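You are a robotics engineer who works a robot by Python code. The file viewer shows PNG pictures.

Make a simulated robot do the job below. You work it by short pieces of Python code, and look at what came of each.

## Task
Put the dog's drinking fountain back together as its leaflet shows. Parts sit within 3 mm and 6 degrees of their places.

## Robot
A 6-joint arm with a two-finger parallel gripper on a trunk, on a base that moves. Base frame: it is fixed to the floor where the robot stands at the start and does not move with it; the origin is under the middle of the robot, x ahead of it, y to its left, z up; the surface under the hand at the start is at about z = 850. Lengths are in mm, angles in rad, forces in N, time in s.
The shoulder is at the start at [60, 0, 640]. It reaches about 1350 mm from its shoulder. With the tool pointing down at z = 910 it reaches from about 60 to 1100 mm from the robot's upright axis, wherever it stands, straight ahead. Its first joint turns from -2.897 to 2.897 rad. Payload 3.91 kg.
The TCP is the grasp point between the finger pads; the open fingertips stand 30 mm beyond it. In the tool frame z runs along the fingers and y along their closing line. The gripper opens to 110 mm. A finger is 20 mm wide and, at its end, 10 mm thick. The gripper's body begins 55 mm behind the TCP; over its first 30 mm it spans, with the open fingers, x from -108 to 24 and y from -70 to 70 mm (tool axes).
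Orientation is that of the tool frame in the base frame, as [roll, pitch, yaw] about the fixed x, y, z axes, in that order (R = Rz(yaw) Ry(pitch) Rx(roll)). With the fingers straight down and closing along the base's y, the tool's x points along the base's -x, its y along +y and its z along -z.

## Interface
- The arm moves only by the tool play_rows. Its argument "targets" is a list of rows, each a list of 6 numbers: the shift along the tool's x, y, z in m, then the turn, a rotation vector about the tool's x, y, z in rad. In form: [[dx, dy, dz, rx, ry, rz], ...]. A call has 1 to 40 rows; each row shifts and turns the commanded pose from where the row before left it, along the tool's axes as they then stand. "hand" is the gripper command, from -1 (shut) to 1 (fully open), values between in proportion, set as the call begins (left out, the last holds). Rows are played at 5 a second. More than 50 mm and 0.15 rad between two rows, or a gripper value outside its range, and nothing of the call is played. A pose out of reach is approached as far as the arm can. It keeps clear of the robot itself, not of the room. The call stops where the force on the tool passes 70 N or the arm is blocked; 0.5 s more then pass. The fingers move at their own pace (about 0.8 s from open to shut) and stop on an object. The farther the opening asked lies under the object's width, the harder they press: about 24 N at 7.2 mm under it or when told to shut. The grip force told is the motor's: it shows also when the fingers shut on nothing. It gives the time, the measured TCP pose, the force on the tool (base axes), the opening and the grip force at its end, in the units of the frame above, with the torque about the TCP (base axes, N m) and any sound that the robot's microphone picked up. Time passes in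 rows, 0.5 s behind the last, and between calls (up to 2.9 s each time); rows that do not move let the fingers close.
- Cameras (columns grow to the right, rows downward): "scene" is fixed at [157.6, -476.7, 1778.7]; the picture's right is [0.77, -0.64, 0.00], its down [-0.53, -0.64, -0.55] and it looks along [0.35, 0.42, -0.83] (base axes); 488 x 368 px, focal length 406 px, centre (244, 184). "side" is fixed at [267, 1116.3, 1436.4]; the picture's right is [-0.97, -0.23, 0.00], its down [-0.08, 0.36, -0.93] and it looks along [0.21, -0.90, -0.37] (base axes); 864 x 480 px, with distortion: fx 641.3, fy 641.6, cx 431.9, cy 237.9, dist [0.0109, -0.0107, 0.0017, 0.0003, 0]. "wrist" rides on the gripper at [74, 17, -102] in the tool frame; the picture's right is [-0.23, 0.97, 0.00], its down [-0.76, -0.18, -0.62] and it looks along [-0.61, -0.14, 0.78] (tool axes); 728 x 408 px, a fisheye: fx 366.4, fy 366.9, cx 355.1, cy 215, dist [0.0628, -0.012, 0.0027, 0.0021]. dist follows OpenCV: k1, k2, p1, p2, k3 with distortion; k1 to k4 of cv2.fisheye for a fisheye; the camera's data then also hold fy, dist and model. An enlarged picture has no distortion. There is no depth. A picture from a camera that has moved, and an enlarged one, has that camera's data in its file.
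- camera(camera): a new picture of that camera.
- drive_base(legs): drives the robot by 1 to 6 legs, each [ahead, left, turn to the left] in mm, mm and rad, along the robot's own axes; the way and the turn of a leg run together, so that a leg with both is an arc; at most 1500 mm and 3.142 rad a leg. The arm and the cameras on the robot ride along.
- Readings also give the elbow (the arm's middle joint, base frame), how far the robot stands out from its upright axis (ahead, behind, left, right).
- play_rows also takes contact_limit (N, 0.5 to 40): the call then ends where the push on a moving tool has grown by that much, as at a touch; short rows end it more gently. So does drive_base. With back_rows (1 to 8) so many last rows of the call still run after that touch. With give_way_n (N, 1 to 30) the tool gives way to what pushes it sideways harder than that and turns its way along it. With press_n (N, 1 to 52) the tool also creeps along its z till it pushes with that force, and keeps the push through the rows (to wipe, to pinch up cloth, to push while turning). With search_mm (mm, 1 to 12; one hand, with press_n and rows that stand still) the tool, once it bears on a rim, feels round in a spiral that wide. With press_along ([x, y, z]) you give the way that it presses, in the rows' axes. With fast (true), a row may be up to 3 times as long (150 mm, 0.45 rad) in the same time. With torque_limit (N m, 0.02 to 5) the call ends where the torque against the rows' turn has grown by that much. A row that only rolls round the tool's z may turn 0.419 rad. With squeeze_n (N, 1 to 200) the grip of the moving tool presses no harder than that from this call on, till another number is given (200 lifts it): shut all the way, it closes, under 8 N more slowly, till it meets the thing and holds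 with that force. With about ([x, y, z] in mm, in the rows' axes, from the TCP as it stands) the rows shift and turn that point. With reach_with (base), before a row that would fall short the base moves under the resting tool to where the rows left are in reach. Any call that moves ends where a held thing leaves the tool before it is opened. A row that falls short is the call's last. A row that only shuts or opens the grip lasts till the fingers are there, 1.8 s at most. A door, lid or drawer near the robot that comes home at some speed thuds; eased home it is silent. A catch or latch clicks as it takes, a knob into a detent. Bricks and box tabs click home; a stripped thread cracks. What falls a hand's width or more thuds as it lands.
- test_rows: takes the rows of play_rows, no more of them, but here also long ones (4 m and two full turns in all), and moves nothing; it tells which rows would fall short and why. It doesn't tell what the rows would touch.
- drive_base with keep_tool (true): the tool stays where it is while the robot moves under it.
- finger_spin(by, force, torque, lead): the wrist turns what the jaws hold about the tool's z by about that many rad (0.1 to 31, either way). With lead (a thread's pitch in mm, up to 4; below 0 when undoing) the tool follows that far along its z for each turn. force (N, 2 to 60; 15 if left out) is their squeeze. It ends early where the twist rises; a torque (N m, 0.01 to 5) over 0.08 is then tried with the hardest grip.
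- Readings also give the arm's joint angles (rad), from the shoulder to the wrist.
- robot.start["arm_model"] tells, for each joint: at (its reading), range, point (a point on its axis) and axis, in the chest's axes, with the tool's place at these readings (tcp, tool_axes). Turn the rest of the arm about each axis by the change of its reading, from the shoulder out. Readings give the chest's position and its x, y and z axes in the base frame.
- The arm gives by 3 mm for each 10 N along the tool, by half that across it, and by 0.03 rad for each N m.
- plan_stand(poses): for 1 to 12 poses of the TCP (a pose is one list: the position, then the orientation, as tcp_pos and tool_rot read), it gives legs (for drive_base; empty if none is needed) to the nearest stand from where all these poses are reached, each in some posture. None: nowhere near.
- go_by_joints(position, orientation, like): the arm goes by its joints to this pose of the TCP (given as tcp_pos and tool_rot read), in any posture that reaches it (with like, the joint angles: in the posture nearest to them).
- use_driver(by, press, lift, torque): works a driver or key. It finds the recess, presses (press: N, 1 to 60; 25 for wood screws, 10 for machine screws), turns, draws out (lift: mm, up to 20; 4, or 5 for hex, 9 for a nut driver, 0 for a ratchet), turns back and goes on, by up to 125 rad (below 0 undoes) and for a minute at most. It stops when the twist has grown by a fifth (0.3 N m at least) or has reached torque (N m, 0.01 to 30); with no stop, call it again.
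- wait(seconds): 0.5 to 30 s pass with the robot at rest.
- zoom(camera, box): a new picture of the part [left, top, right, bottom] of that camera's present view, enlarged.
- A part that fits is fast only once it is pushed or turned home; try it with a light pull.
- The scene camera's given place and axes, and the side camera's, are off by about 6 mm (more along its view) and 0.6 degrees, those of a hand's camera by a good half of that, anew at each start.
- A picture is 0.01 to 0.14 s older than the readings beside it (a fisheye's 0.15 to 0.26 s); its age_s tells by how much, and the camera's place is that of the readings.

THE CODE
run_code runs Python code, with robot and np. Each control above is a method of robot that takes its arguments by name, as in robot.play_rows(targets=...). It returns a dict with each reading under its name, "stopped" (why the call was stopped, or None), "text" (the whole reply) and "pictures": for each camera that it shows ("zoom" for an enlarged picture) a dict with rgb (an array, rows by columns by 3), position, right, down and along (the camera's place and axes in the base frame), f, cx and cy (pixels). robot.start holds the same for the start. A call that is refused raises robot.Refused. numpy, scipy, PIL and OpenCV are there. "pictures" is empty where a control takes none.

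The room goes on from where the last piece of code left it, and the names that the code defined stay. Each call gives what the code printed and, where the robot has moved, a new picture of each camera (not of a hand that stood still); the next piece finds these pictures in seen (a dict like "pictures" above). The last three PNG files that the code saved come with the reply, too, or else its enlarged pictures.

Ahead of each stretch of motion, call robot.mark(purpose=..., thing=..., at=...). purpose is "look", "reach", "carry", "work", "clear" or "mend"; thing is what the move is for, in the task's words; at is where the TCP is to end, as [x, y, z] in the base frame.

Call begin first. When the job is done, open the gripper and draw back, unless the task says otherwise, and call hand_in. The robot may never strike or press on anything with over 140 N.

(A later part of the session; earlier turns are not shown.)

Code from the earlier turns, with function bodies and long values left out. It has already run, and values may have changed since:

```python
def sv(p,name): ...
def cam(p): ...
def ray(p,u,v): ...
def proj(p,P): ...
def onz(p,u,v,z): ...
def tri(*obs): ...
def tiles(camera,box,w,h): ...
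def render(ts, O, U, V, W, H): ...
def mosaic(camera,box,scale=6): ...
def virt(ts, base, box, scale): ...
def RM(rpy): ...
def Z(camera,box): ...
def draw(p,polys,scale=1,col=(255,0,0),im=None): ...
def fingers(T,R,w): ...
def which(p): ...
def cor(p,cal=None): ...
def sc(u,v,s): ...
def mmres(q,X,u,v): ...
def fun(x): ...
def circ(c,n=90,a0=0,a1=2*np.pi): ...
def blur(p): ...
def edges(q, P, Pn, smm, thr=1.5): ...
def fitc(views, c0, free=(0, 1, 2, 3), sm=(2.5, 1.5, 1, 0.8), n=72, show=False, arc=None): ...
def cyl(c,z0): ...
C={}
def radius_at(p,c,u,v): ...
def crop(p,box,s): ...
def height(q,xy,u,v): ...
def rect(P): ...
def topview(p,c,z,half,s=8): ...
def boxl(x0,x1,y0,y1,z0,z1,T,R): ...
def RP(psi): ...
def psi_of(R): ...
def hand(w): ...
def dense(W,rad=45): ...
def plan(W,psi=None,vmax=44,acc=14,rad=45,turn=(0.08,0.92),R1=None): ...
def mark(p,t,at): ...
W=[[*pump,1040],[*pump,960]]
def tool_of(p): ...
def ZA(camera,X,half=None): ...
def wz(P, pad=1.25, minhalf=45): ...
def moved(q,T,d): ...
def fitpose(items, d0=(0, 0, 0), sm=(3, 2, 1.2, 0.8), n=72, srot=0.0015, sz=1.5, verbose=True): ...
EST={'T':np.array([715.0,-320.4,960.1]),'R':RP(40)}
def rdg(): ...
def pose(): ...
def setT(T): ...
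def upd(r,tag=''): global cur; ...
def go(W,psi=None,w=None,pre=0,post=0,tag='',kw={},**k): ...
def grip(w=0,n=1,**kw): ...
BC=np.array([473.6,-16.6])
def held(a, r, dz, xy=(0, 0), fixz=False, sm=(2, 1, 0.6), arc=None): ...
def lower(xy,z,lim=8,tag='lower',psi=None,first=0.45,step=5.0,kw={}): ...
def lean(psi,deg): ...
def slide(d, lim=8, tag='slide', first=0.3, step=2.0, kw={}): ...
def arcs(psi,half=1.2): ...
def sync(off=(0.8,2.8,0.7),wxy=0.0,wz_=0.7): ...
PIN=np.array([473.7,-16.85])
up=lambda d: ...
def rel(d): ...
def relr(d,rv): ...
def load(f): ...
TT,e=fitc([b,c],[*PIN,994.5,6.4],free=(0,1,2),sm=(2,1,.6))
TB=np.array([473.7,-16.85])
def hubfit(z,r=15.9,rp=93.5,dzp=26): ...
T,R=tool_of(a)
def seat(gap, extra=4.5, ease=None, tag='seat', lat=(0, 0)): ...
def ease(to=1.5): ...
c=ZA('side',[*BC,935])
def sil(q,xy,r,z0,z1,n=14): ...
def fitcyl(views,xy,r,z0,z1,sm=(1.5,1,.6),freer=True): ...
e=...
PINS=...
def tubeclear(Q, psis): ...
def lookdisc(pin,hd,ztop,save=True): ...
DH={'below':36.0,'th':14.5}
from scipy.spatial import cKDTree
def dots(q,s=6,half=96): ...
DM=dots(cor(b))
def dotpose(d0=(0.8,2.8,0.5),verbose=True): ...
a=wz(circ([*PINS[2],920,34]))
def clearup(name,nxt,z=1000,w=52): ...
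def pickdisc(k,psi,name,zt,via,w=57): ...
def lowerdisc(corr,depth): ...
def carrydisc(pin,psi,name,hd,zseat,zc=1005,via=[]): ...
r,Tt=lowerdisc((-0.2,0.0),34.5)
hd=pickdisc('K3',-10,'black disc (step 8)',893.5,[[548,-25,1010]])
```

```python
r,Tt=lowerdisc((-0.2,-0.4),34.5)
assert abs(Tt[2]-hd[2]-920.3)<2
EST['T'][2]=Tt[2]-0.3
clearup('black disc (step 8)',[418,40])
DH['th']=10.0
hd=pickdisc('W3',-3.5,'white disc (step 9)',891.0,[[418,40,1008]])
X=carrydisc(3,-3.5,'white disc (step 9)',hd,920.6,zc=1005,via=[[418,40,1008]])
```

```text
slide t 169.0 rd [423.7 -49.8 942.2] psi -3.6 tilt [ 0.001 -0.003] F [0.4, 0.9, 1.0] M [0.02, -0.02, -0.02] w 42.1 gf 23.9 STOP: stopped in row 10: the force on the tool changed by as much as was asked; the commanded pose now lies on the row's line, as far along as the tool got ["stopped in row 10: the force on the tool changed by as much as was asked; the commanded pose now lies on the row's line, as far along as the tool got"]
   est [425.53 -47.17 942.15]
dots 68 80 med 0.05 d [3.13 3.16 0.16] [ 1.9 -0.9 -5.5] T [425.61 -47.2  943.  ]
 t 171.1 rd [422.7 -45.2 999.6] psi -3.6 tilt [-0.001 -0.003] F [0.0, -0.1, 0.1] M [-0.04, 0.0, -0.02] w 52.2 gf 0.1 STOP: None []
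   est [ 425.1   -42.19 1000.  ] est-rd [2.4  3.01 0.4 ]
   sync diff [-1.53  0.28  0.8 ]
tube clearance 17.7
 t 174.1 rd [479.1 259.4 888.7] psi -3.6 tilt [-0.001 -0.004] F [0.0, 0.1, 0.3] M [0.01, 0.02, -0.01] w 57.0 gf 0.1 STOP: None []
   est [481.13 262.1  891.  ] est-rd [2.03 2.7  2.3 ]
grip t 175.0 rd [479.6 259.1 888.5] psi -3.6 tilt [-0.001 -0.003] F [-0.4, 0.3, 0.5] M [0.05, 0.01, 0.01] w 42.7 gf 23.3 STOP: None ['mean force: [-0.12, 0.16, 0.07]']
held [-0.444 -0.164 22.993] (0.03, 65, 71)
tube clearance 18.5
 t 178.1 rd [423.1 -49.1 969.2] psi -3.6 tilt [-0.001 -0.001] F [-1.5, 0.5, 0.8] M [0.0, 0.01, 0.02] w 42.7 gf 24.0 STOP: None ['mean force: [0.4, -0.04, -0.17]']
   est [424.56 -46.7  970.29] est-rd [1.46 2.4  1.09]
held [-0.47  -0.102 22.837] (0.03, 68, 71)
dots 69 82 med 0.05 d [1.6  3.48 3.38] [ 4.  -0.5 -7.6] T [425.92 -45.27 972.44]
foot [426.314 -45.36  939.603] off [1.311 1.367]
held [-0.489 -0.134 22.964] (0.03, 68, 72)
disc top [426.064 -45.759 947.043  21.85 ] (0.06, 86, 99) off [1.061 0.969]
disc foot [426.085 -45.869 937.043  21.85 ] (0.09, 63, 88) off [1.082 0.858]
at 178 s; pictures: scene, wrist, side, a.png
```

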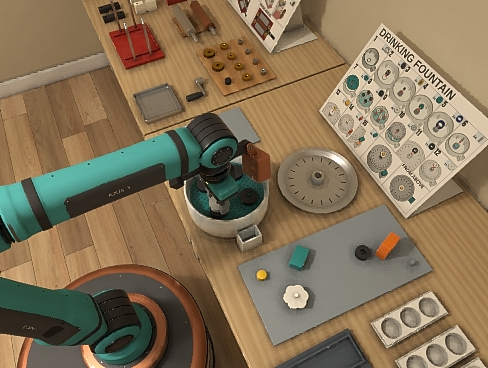

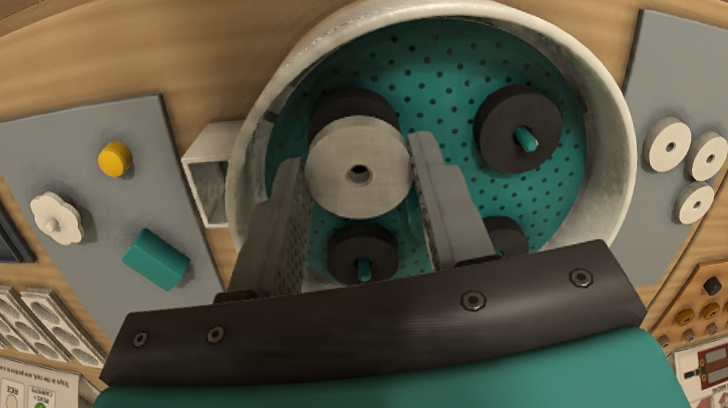

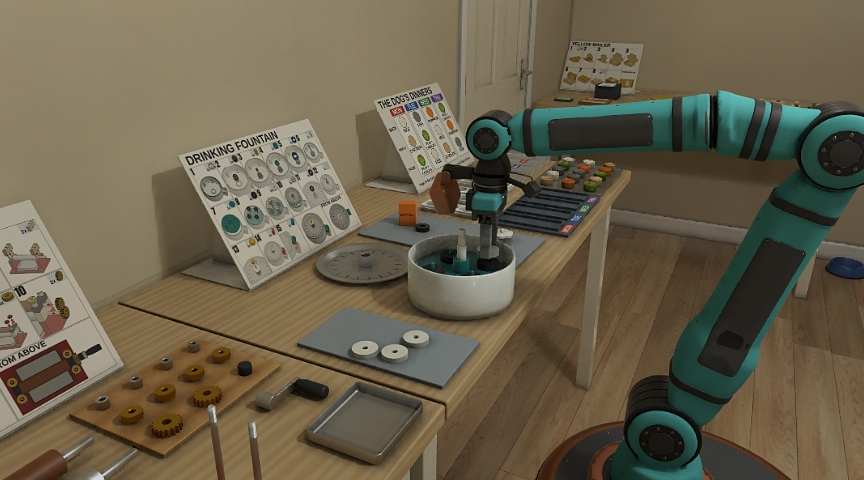

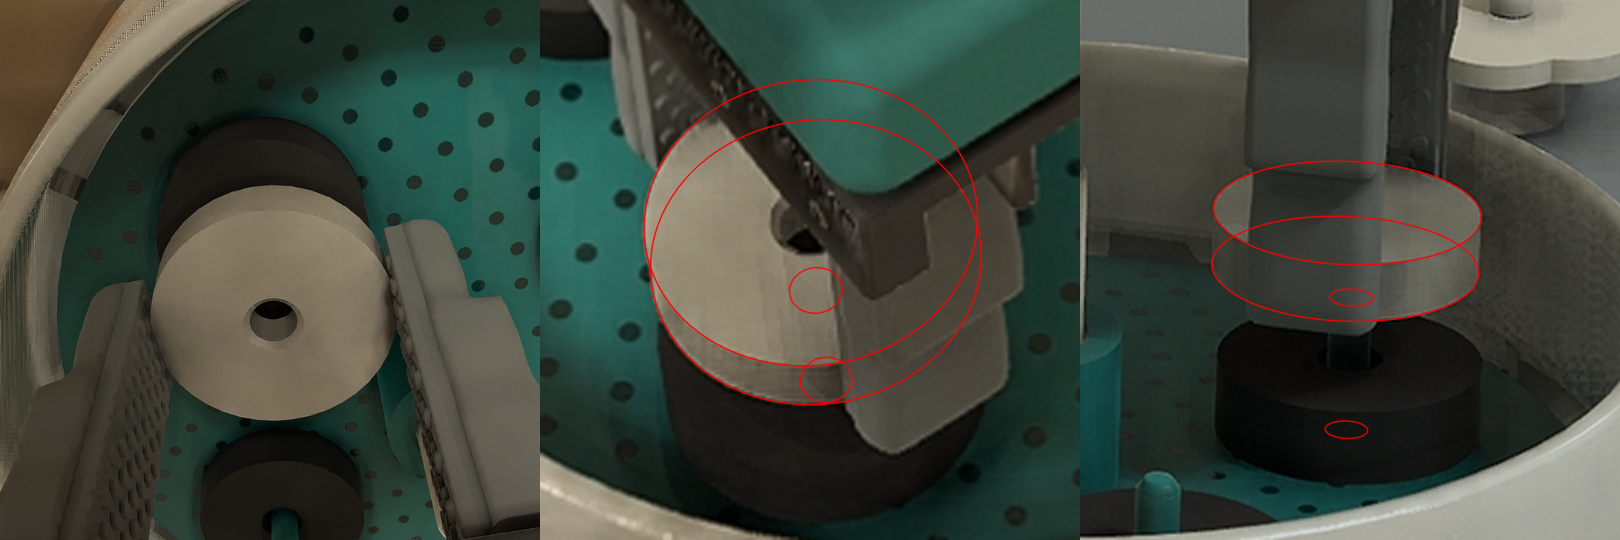

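```python
def lowerdisc(corr,depth):
    r=slide([corr[0],corr[1],-depth],lim=3,first=0.15,step=2.8)
    Tt,Rt=dotpose(d0=(1.5,2.4,1.5)); print('top z',Tt[2]-hd[2]); return r,Tt
r,Tt=lowerdisc((-1.1,-1.1),19.5)
assert abs(Tt[2]-hd[2]-930.8)<2
EST['T']=np.array([424.6,-46.7,Tt[2]-0.8])
clearup('white disc (step 9)',[418,40])
hd=pickdisc('W1',-3.5,'white disc (step 9)',891.0,[[422,45,1008]])
X=carrydisc(4,-23.5,'white disc (step 9)',hd,920.6,zc=1005,via=[[545,-25,1008]])
```

```text
slide t 180.3 rd [421.4 -49.5 952.9] psi -3.6 tilt [-0.001 -0.001] F [1.7, 0.3, 0.3] M [0.01, 0.0, -0.01] w 42.7 gf 23.8 STOP: stopped in row 7: the force on the tool changed by as much as was asked; the commanded pose now lies on the row's line, as far along as the tool got ["stopped in row 7: the force on the tool changed by as much as was asked; the commanded pose now lies on the row's line, as far along as the tool got"]
   est [423.46 -47.8  953.99]
dots 67 79 med 0.06 d [2.43 3.27 0.2 ] [ 1.4 -0.8 -7.2] T [424.03 -47.03 953.09]
top z 930.252320079664
 t 182.2 rd [ 420.2  -46.  1000.8] psi -3.6 tilt [-0.001 -0.001] F [0.4, 0.1, 0.5] M [-0.01, -0.02, -0.03] w 51.6 gf 0.1 STOP: None []
   est [ 424.22  -41.71 1000.  ] est-rd [ 4.02  4.29 -0.8 ]
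   sync diff [-2.77 -1.61  1.53]
tube clearance 18.5
 t 185.5 rd [585.9 232.7 889.5] psi -3.6 tilt [-0.003 -0.   ] F [-0.1, 0.0, -0.6] M [0.01, 0.0, 0.0] w 56.5 gf 0.1 STOP: None []
   est [588.51 234.96 891.  ] est-rd [2.61 2.26 1.5 ]
grip t 186.6 rd [586.6 232.  888.8] psi -3.6 tilt [-0.002  0.001] F [-0.8, -1.3, 0.6] M [-0.02, -0.01, -0.02] w 41.8 gf 24.0 STOP: None ['mean force: [-0.04, 0.4, 0.55]']
held [-0.972 -0.125 23.248] (0.02, 68, 72)
tube clearance 19.0
 t 189.7 rd [501.5 -67.6 969.8] psi -23.5 tilt [-0.001 -0.005] F [-0.6, -0.1, -0.2] M [-0.01, -0.02, -0.01] w 41.8 gf 24.2 STOP: None ['mean force: [-0.12, -0.14, -0.68]']
   est [503.94 -65.21 970.55] est-rd [2.44 2.39 0.75]
held [-0.877 -0.104 22.981] (0.03, 63, 66)
dots 70 86 med 0.07 d [2.04 1.28 2.51] [ 1.5 -1.5 -7.6] T [503.27 -64.21 972.81]
foot [504.01  -64.711 939.828] off [-0.817  0.886]
held [-0.885 -0.142 23.066] (0.03, 64, 68)
disc top [503.498 -64.373 947.976  21.85 ] (0.13, 69, 93) off [-1.329  1.224]
disc foot [503.377 -64.526 937.976  21.85 ] (0.17, 51, 77) off [-1.45   1.071]
at 190 s; pictures: scene, wrist, side, a.png
```

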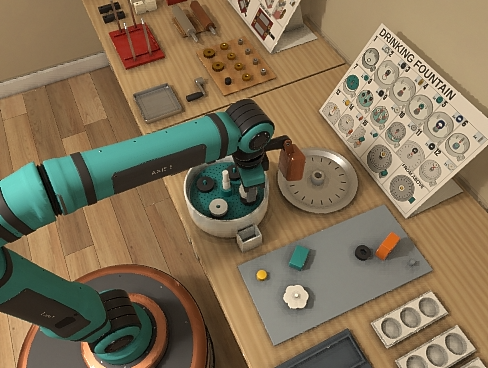

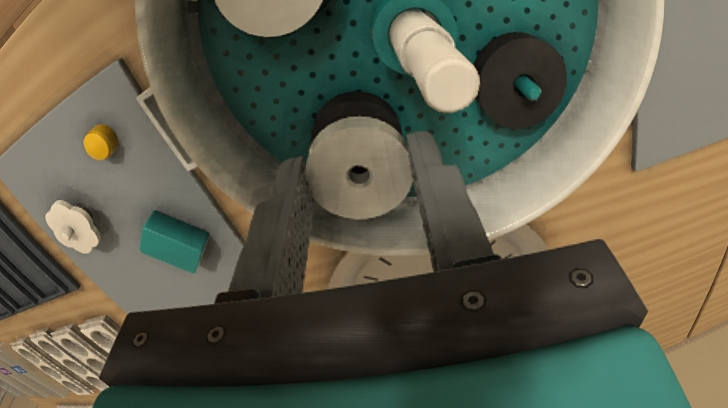

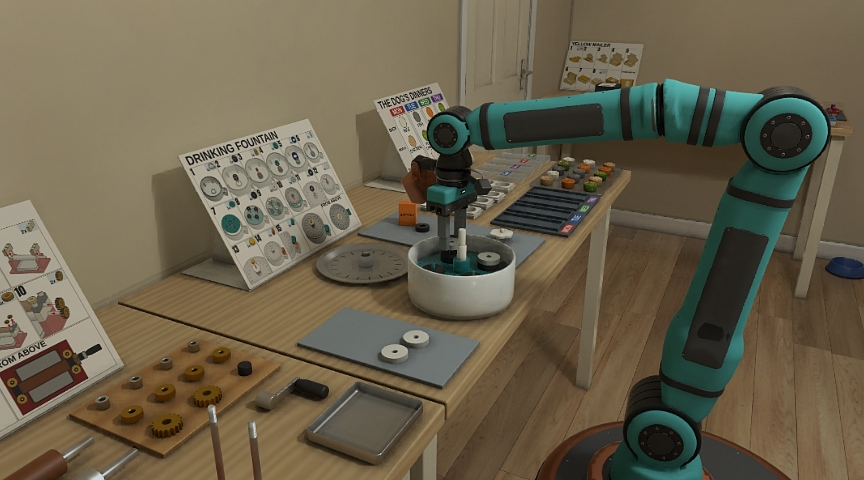

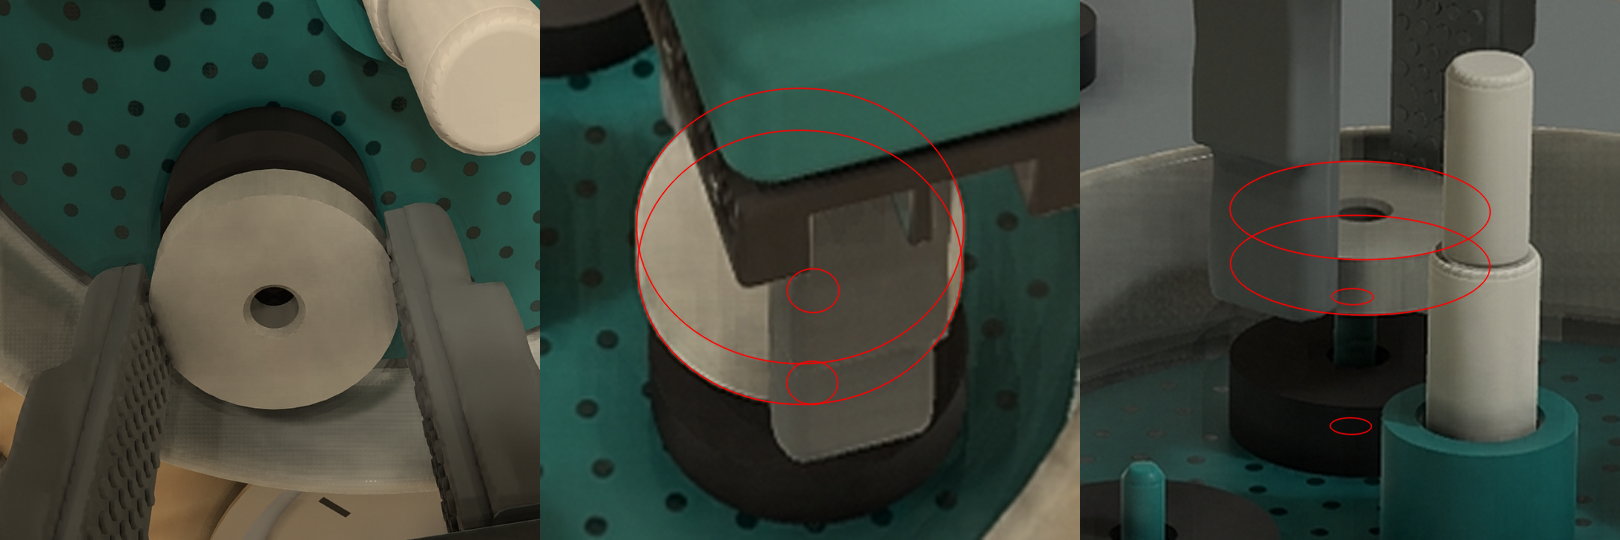

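```python
r,Tt=lowerdisc((0.75,-0.8),20.3)
assert abs(Tt[2]-hd[2]-930.6)<2
EST['T']=np.array([504.0,-65.2,Tt[2]-0.3])
clearup('white disc (step 9)',[560,-25])
hd=pickdisc('W2',25,'white disc (step 9)',891.0,[[550,-22,1008]])
X=carrydisc(1,-3.5,'white disc (step 9)',hd,920.6,zc=1005)
```

```text
slide t 192.0 rd [502.  -69.9 952.9] psi -23.5 tilt [-0.001 -0.005] F [0.5, -0.6, 0.7] M [-0.02, -0.01, 0.0] w 41.8 gf 23.6 STOP: stopped in row 8: the force on the tool changed by as much as was asked; the commanded pose now lies on the row's line, as far along as the tool got ["stopped in row 8: the force on the tool changed by as much as was asked; the commanded pose now lies on the row's line, as far along as the tool got"]
   est [504.69 -66.01 953.65]
dots 64 77 med 0.07 d [ 2.33  4.79 -0.86] [ 1.9 -0.2 -0.7] T [503.15 -65.24 953.76]
top z 930.7791506178024
 t 194.0 rd [506.4 -67.  999.5] psi -23.5 tilt [-0.001 -0.005] F [-0.9, -0.5, -0.1] M [0.01, 0.0, -0.02] w 51.9 gf 0.1 STOP: None []
   est [ 508.06  -62.28 1000.  ] est-rd [1.66 4.72 0.5 ]
   sync diff [-1.54 -1.06  0.73]
tube clearance 20.3
 t 196.8 rd [534.6 230.2 889.7] psi 25.1 tilt [-0.002  0.002] F [-1.2, 0.7, -0.2] M [0.05, 0.0, 0.02] w 57.0 gf 0.0 STOP: None []
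   est [537.19 234.32 891.  ] est-rd [2.59 4.12 1.3 ]
grip t 198.1 rd [534.9 230.2 889.5] psi 25.1 tilt [-0.003  0.002] F [-0.5, -0.1, 1.1] M [0.01, -0.01, 0.0] w 42.8 gf 23.8 STOP: None ['mean force: [-0.42, 0.15, 0.64]']
held [-2.507 -0.103 23.388] (0.02, 70, 72)
tube clearance 18.4
 t 200.7 rd [519.3   8.2 969.7] psi -3.4 tilt [-0.002  0.006] F [0.7, -0.9, 0.6] M [-0.03, 0.01, -0.01] w 42.8 gf 23.4 STOP: None ['mean force: [0.22, -0.05, -0.37]']
   est [521.2   14.38 970.69] est-rd [1.9  6.18 0.99]
held [-2.54  -0.142 23.471] (0.02, 64, 66)
dots 75 93 med 0.09 d [1.16 4.2  2.13] [ 2.7  1.6 -0.5] T [521.41  13.01 972.09]
foot [523.86   12.914 938.615] off [ 0.163 -1.313]
held [-2.477 -0.076 23.269] (0.02, 66, 70)
disc top [523.755  11.327 947.294  21.85 ] (0.04, 80, 101) off [ 0.058 -2.9  ]
disc foot [523.738  11.32  937.294  21.85 ] (0.1, 63, 87) off [ 0.041 -2.908]
at 201 s; pictures: scene, wrist, side, a.png
```

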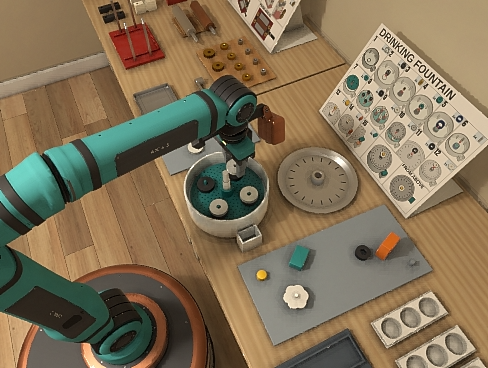

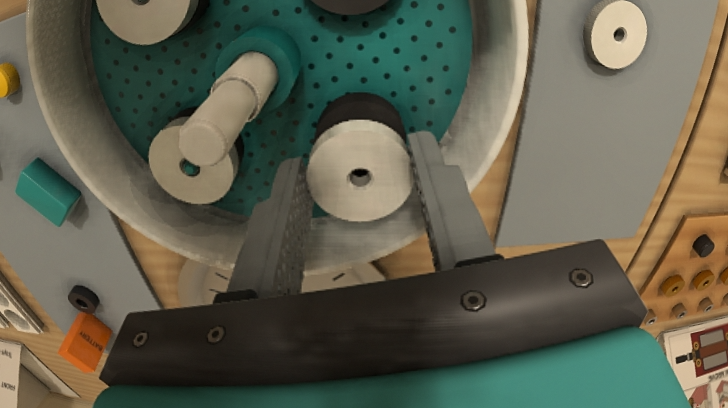

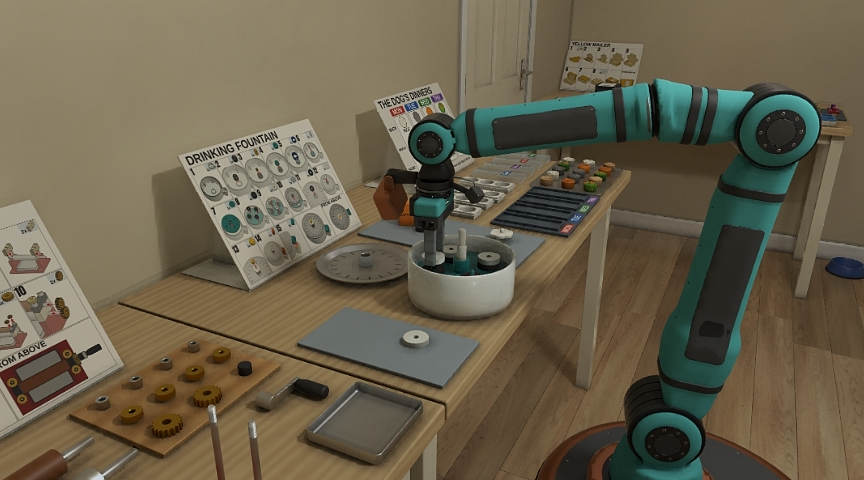

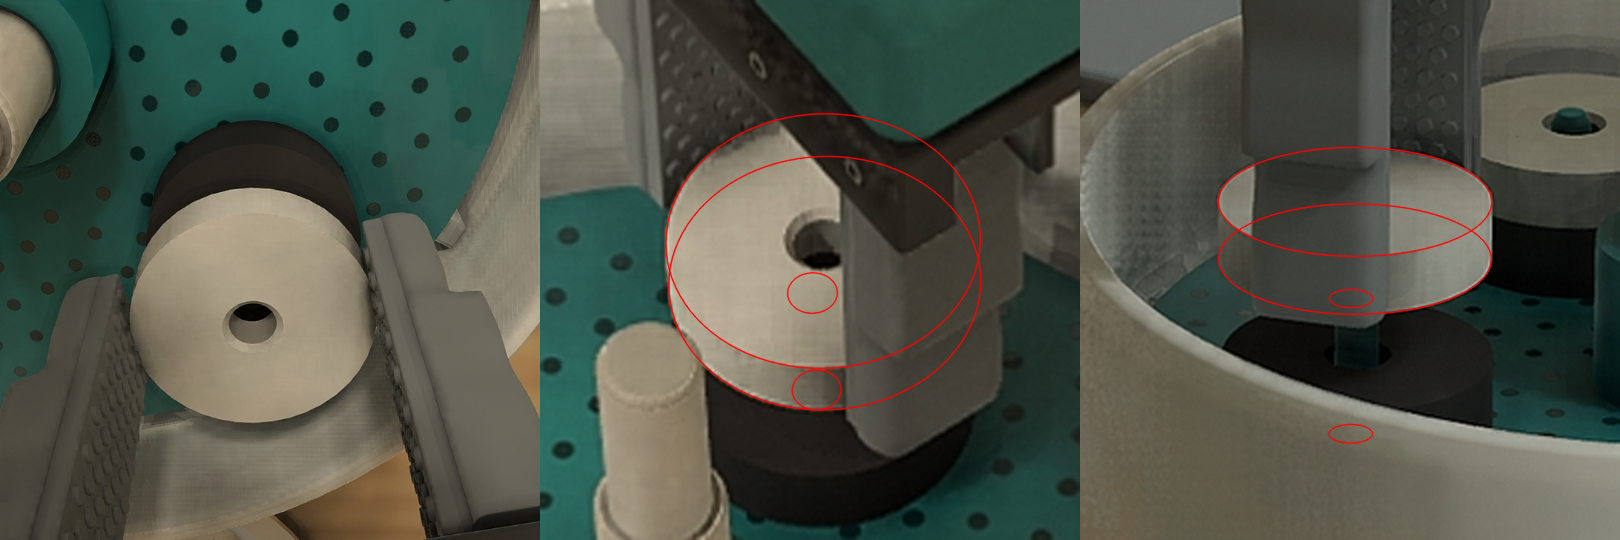

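```python
b=ZA('scene',[*BC,925]); D2=dots(cor(b)); ds,ix=cKDTree(DM[:,:2]).query(D2[:,:2]); ok=ds<3; print('strainer shift',np.median(D2[ok,:2]-DM[ix[ok],:2],0),ok.sum())
r,Tt=lowerdisc((-0.15,1.4),19.7)
assert abs(Tt[2]-hd[2]-930.6)<2
EST['T']=np.array([520.6,13.4,Tt[2]-0.3])
clearup('white disc (step 9)',[525,100])
hd=pickdisc('W4',-10,'white disc (step 9)',891.0,[[523,50,1006]])
X=carrydisc(2,-23.5,'white disc (step 9)',hd,920.6,zc=1005)
```

```text
strainer shift [-0.194 -1.177] 115
slide t 203.0 rd [519.1  11.2 952.8] psi -3.4 tilt [-0.002  0.006] F [-0.4, -0.1, 0.3] M [-0.01, -0.03, 0.01] w 42.8 gf 24.1 STOP: stopped in row 8: the force on the tool changed by as much as was asked; the commanded pose now lies on the row's line, as far along as the tool got ["stopped in row 8: the force on the tool changed by as much as was asked; the commanded pose now lies on the row's line, as far along as the tool got"]
   est [521.05  15.78 953.79]
dots 73 91 med 0.09 d [2.61 3.85 0.32] [ 3.1  0.7 -4.2] T [520.9   14.95 953.76]
top z 930.2919563338532
 t 205.1 rd [ 519.9   16.2 1000.1] psi -3.4 tilt [-0.002  0.006] F [-0.1, 0.3, -0.1] M [-0.01, -0.02, -0.01] w 51.6 gf 0.1 STOP: None []
   est [ 520.85   18.39 1000.  ] est-rd [ 0.95  2.19 -0.1 ]
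   sync diff [-0.74  0.51  1.12]
tube clearance 20.0
 t 207.4 rd [512.2 180.1 889.4] psi -9.9 tilt [-0.004  0.002] F [-0.3, 0.3, 0.7] M [-0.01, 0.01, 0.03] w 56.7 gf 0.0 STOP: None []
   est [514.57 181.55 891.  ] est-rd [2.37 1.45 1.6 ]
grip t 208.5 rd [514.4 178.8 889.8] psi -9.9 tilt [-0.003  0.001] F [0.0, -0.5, 0.8] M [-0.06, -0.02, 0.0] w 41.0 gf 24.5 STOP: None ['mean force: [-0.34, -0.04, 0.0]']
held [-0.153 -0.119 23.5  ] (0.02, 67, 71)
tube clearance 20.1
 t 211.1 rd [443.3  30.3 968.7] psi -23.5 tilt [0.003 0.   ] F [0.2, -0.3, 0.3] M [-0.03, 0.0, -0.01] w 41.0 gf 23.9 STOP: None ['mean force: [0.53, 0.22, -0.22]']
   est [443.73  33.16 970.8 ] est-rd [0.43 2.86 2.1 ]
held [-0.04  -0.078 23.28 ] (0.04, 67, 70)
dots 63 72 med 0.06 d [2.93 2.51 0.85] [ 7.2  0.9 -2.4] T [444.85  33.48 971.49]
foot [444.896  33.543 938.209] off [1.023 0.446]
held [-0.02  -0.072 23.213] (0.04, 68, 70)
disc top [444.394  32.492 947.437  21.85 ] (0.07, 71, 97) off [ 0.522 -0.605]
disc foot [444.373  32.39  937.437  21.85 ] (0.06, 61, 87) off [ 0.5   -0.707]
at 211 s; pictures: scene, wrist, side, a.png
```

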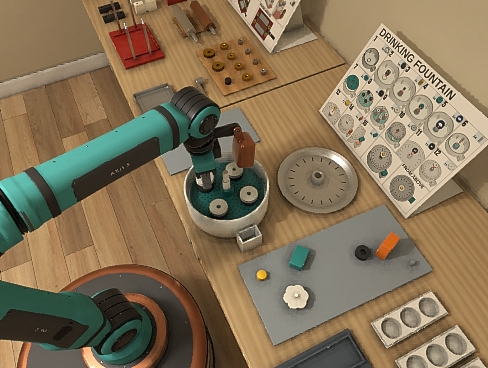

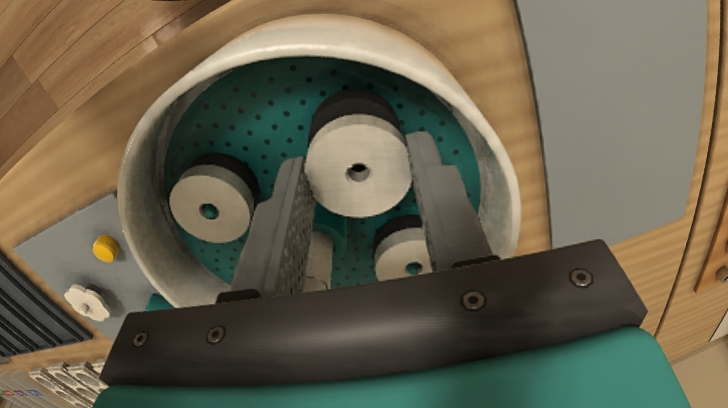

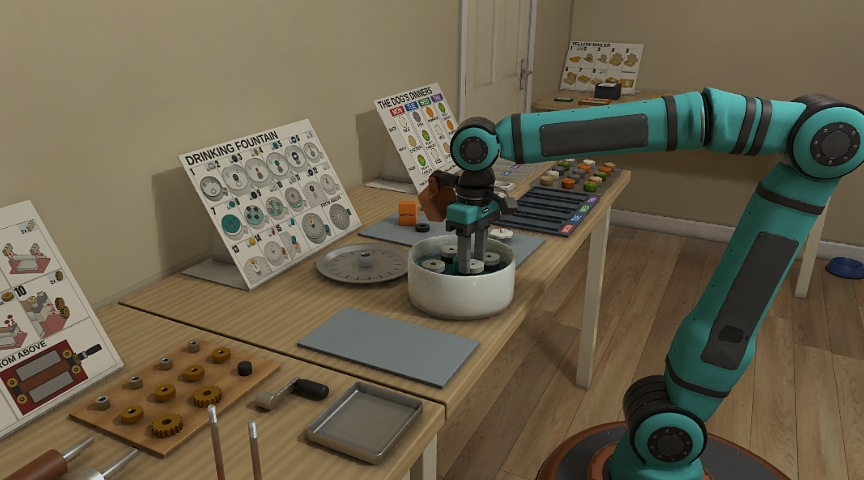

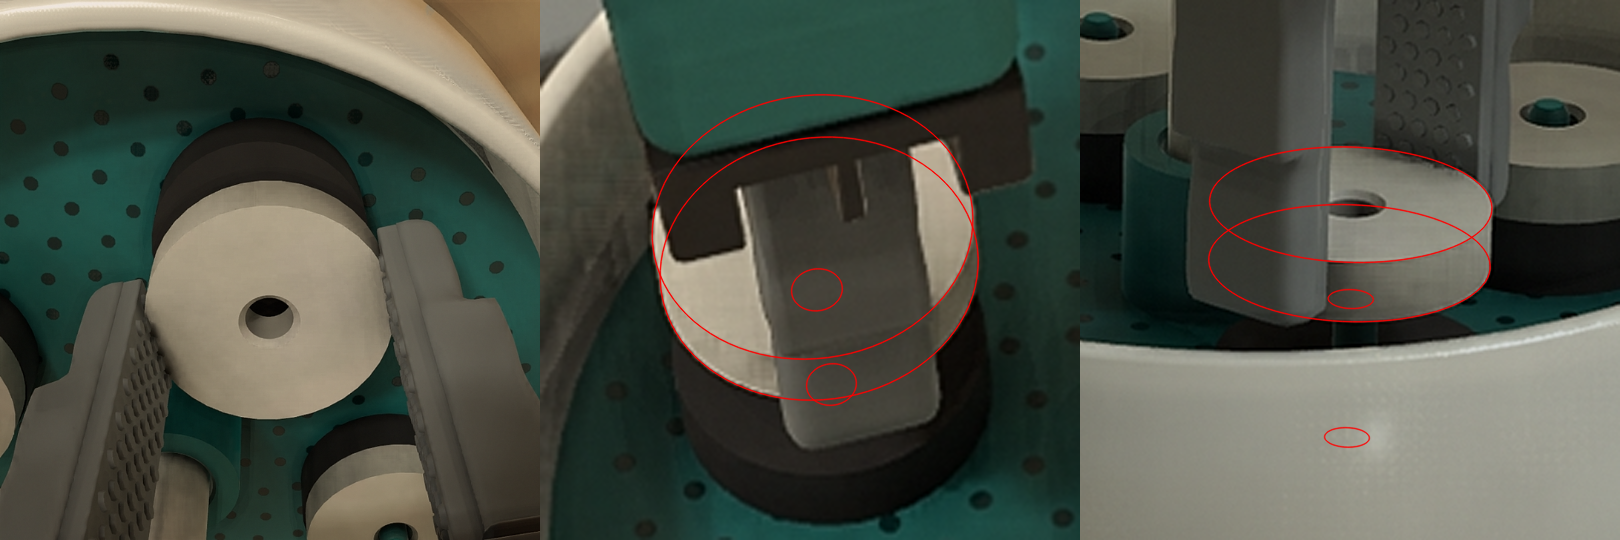

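```python
r,Tt=lowerdisc((-0.8,-0.4),19.7)
assert abs(Tt[2]-hd[2]-930.6)<2
EST['T']=np.array([443.4,32.0,Tt[2]-0.3])
clearup('white disc (step 9)',[520,60],z=1010)
lid=np.array([705.5,-115.85])
W=[[490,45,1040],[*lid,1000],[*lid,894]]; T,R=pose(); P=dense([T]+W,65)[::8]; cl=tubeclear(P,np.linspace(-23.5,13.3,len(P))); print(cl); assert cl>8
mark('reach','lid (step 10)',[*lid,894])
go(W,psi=13.3,w=50,rad=65)
grip(0)
a=wz(circ([*lid,875,22])); hd,e=held(a,15.9,17.7,sm=(3,1.5,.6)); print(hd,e)
b=ZA('scene',[*BC,925]); c=ZA('side',[*BC,935])
TT,e=fitc([b,c],[*PIN,994.5,6.4],free=(0,1,2),sm=(2,1,.6)); print('tube',TT,e)
for i in PINS:
    x,e=fitc([b,c],[*(PINS[i]+[-.2,-1]),930.5,21.85],free=(0,1,2),sm=(1.5,1,.6)); d=x[:2]-BC; print(i,x,e,np.hypot(*d).round(1),(np.degrees(np.arctan2(d[1],d[0]))%90).round(1))
sv(crop(b,[0,0,488,368],2),'b.png'); sv(c,'c.png'); sv(a,'a.png')
```

```text
slide t 213.4 rd [443.1  30.9 952.7] psi -23.5 tilt [0.003 0.   ] F [0.1, 0.3, 0.4] M [0.0, 0.01, 0.01] w 41.0 gf 24.3 STOP: stopped in row 8: the force on the tool changed by as much as was asked; the commanded pose now lies on the row's line, as far along as the tool got ["stopped in row 8: the force on the tool changed by as much as was asked; the commanded pose now lies on the row's line, as far along as the tool got"]
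   est [442.93  32.76 954.8 ]
dots 41 56 med 0.05 d [3.44 2.17 0.74] [ 7.3 -0.9 -2.4] T [443.86  33.2  954.03]
top z 930.7463841929189
 t 215.2 rd [ 445.3   31.2 1009.3] psi -23.5 tilt [ 0.003 -0.001] F [0.2, 0.1, -0.5] M [-0.01, 0.01, 0.01] w 52.0 gf 0.0 STOP: None []
   est [ 448.1    33.72 1010.  ] est-rd [2.8  2.52 0.7 ]
   sync diff [-1.43  0.71  0.38]
3.0
Traceback (most recent call last):
  File "code75", line 6, in <module>
    W=[[490,45,1040],[*lid,1000],[*lid,894]]; T,R=pose(); P=dense([T]+W,65)[::8]; cl=tubeclear(P,np.linspace(-23.5,13.3,len(P))); print(cl); assert cl>8
                                                                                                                                                    ^^^^
AssertionError
at 215 s; pictures: scene, wrist, side, 499_zoom.png, 500_zoom.png
```

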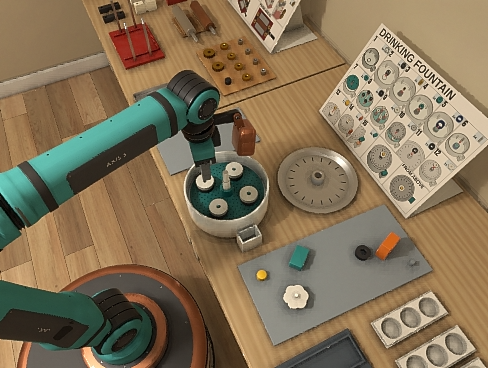

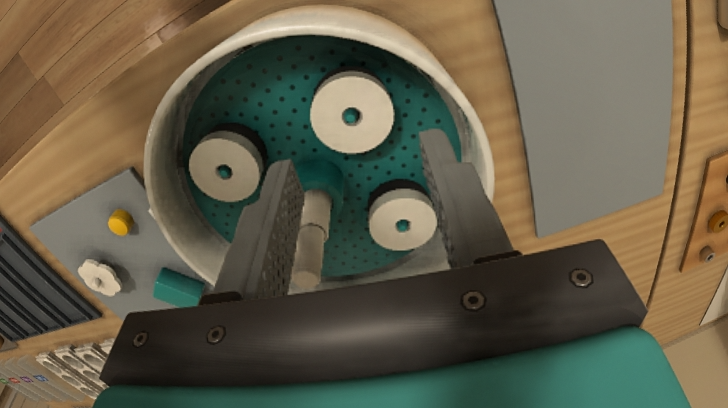

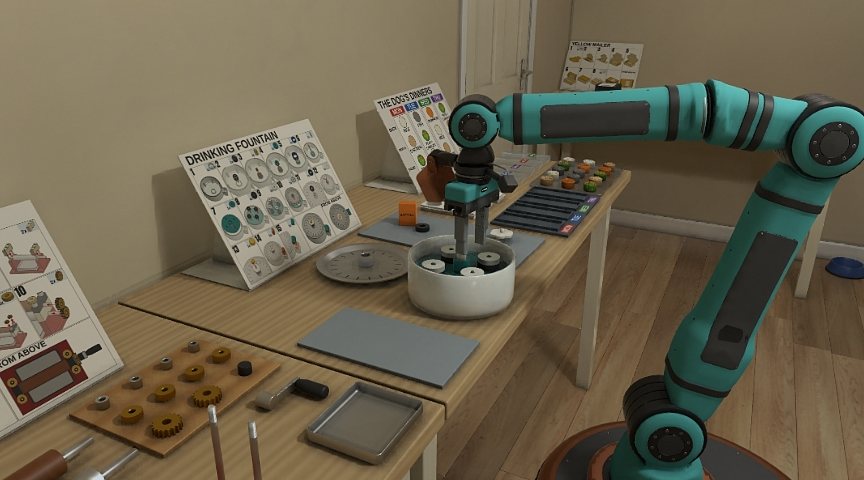

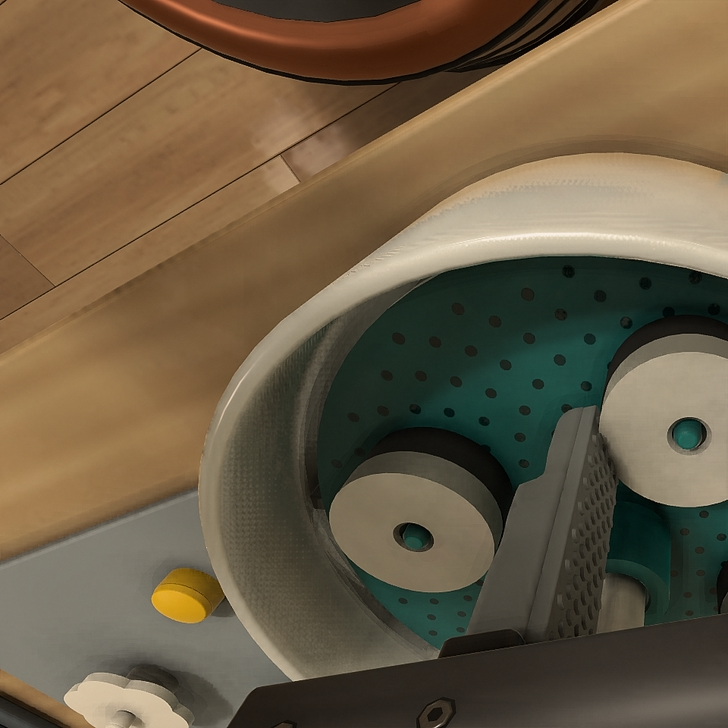

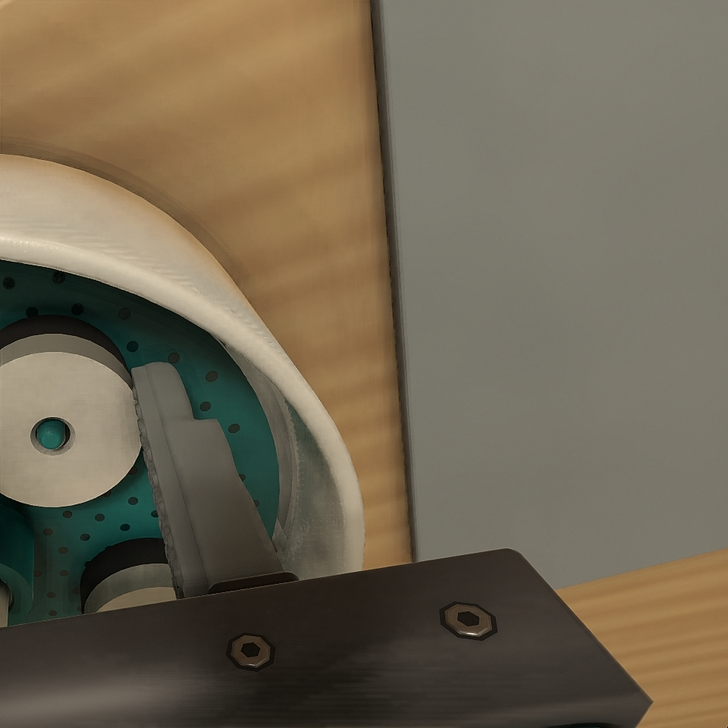

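```python
W=[[452,40,1060],[*lid,1010],[*lid,894]]; T,R=pose(); P=dense([T]+W,55)[::4]; cl=tubeclear(P,np.linspace(-23.5,13.3,len(P))); print(cl); assert cl>8
mark('reach','lid (step 10)',[*lid,894])
go(W,psi=13.3,w=50,rad=55)
grip(0)
a=wz(circ([*lid,875,22])); hd,e=held(a,15.9,17.7,sm=(3,1.5,.6)); print(hd,e)
b=ZA('scene',[*BC,925]); c=ZA('side',[*BC,935])
TT,e=fitc([b,c],[*PIN,994.5,6.4],free=(0,1,2),sm=(2,1,.6)); print('tube',TT,e)
for i in PINS:
    x,e=fitc([b,c],[*(PINS[i]+[-.2,-1]),930.5,21.85],free=(0,1,2),sm=(1.5,1,.6)); d=x[:2]-BC; print(i,x,e,np.hypot(*d).round(1),(np.degrees(np.arctan2(d[1],d[0]))%90).round(1))
sv(crop(b,[0,0,488,368],2),'b.png'); sv(c,'c.png'); sv(a,'a.png')
```

```text
16.1
 t 218.3 rd [ 704.5 -118.3  893. ] psi 13.3 tilt [0.002 0.002] F [-0.1, 1.3, -0.4] M [-0.01, 0.03, 0.01] w 50.4 gf 0.1 STOP: None []
   est [ 705.5  -115.85  894.  ] est-rd [1.   2.45 1.  ]
grip t 218.8 rd [ 704.4 -118.   893. ] psi 13.2 tilt [-0.003 -0.   ] F [-0.5, -0.8, 0.1] M [-0.16, -0.06, -0.06] w 31.4 gf 24.4 STOP: None ['mean force: [-0.02, 0.26, 0.55]']
[-0.421  0.032 17.286] (0.03, 66, 71)
tube [472.736 -16.577 994.466   6.4  ] (0.21, 122, 144)
1 [522.496  14.171 930.826  21.85 ] (0.03, 136, 138) 57.8 32.2
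2 [443.517  32.847 930.735  21.85 ] (0.05, 138, 144) 57.9 31.3
3 [424.078 -47.457 930.554  21.85 ] (0.05, 143, 144) 58.3 31.9
4 [503.534 -65.834 930.696  21.85 ] (0.04, 128, 136) 57.6 31.3
at 219 s; pictures: scene, wrist, side, b.png, c.png, a.png
```

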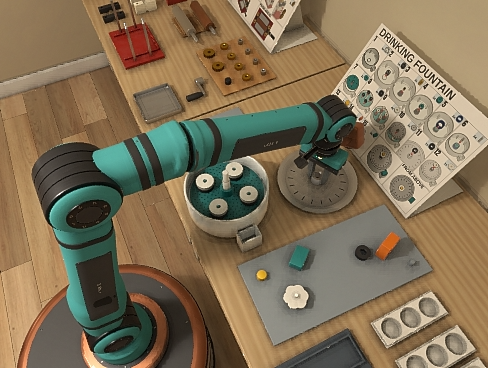

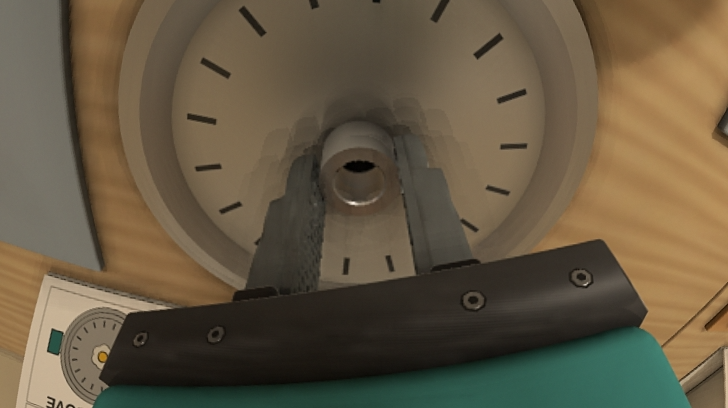

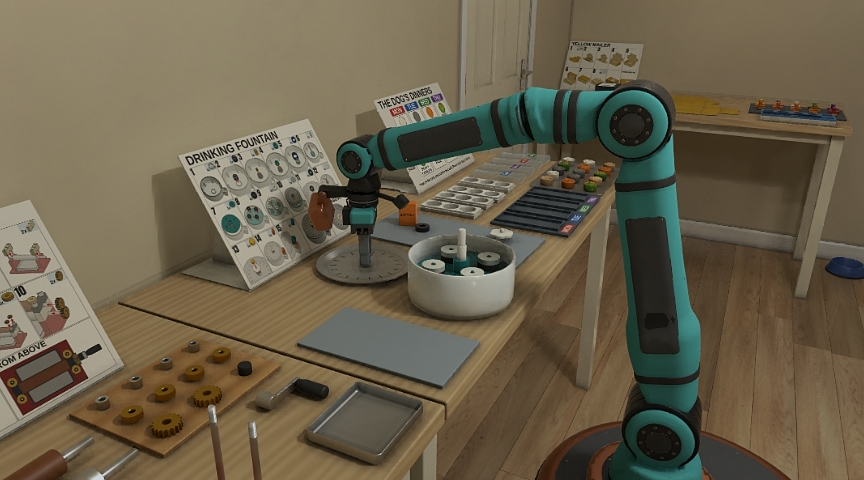

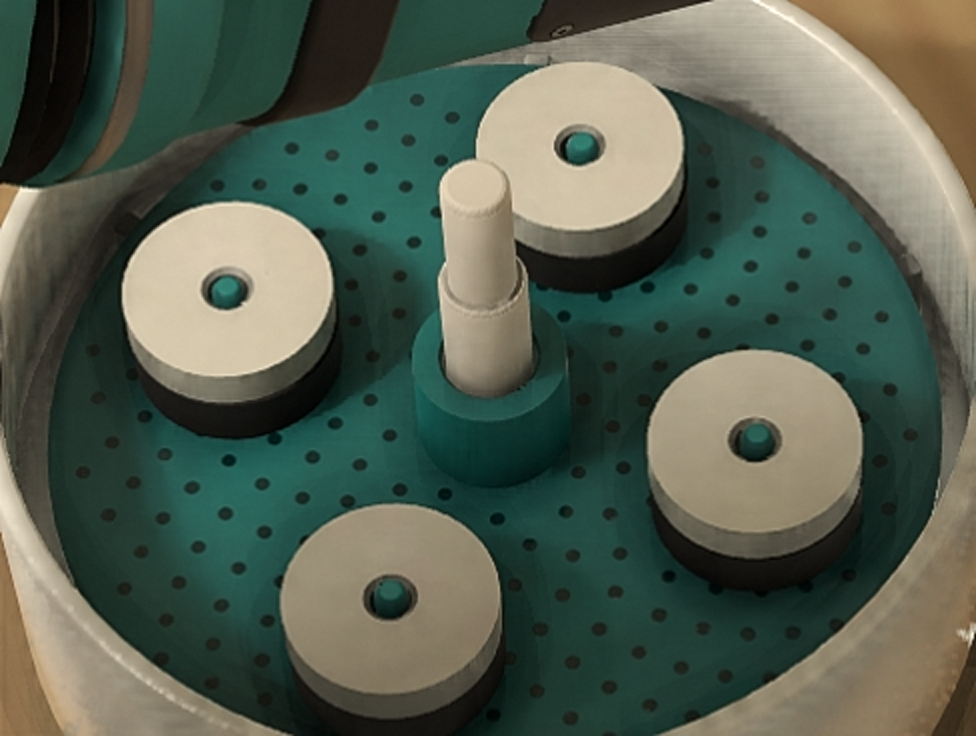

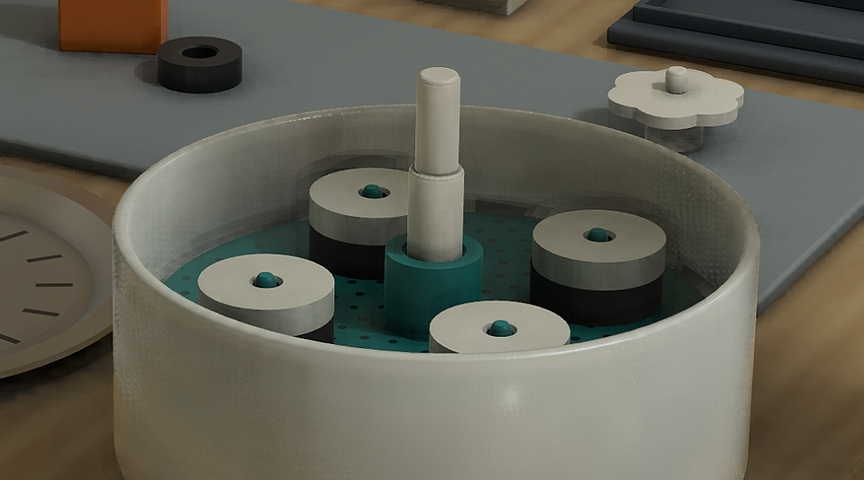

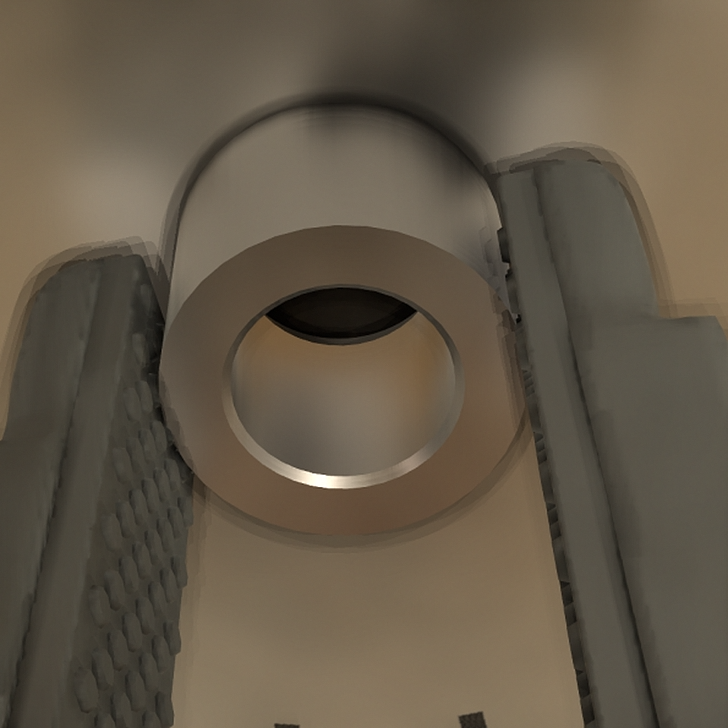

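```python
print(fitcyl([b,c],TB,7.0,970,990),fitcyl([b,c],TB,9.0,942,958))
TB=fitcyl([b,c],TB,7.0,970,990)[0][:2]
off=(RP(15)@[hd[0],0,0])[:2]; aim=TB-off
mark('carry','lid (step 10)',[*aim,979])
go([[*lid,1075],[*aim,1075],[*aim,1044.5]],psi=15,rad=70,post=2)
h,p=hubfit(1027.6,rp=108.2,dzp=16)
a=wz(circ([*TB,1025,24])); print(held(a,15.9,17.3,xy=hd[:2])); sv(a,'a.png')
```

```text
(array([473.399, -16.765,   7.007]), (0.04, 59)) (array([473.481, -16.916,   8.98 ]), (0.04, 59))
 t 221.9 rd [ 471.6  -19.  1043.7] psi 14.9 tilt [ 0.    -0.001] F [0.0, -0.4, -1.9] M [0.01, 0.04, 0.01] w 31.4 gf 24.0 STOP: None ['mean force: [0.59, 0.11, -2.2]']
   est [ 472.99  -16.87 1044.5 ] est-rd [1.39 2.13 0.8 ]
hub [ 473.055  -15.706 1028.212   15.9  ] (0.09, 91, 110)
plate [ 473.979  -18.245 1012.071  108.2  ] (0.18, 115, 169)
(array([-0.437, -0.135, 17.384]), (0.03, 62, 66))
at 222 s; pictures: scene, wrist, side, b.png, c.png, a.png
```

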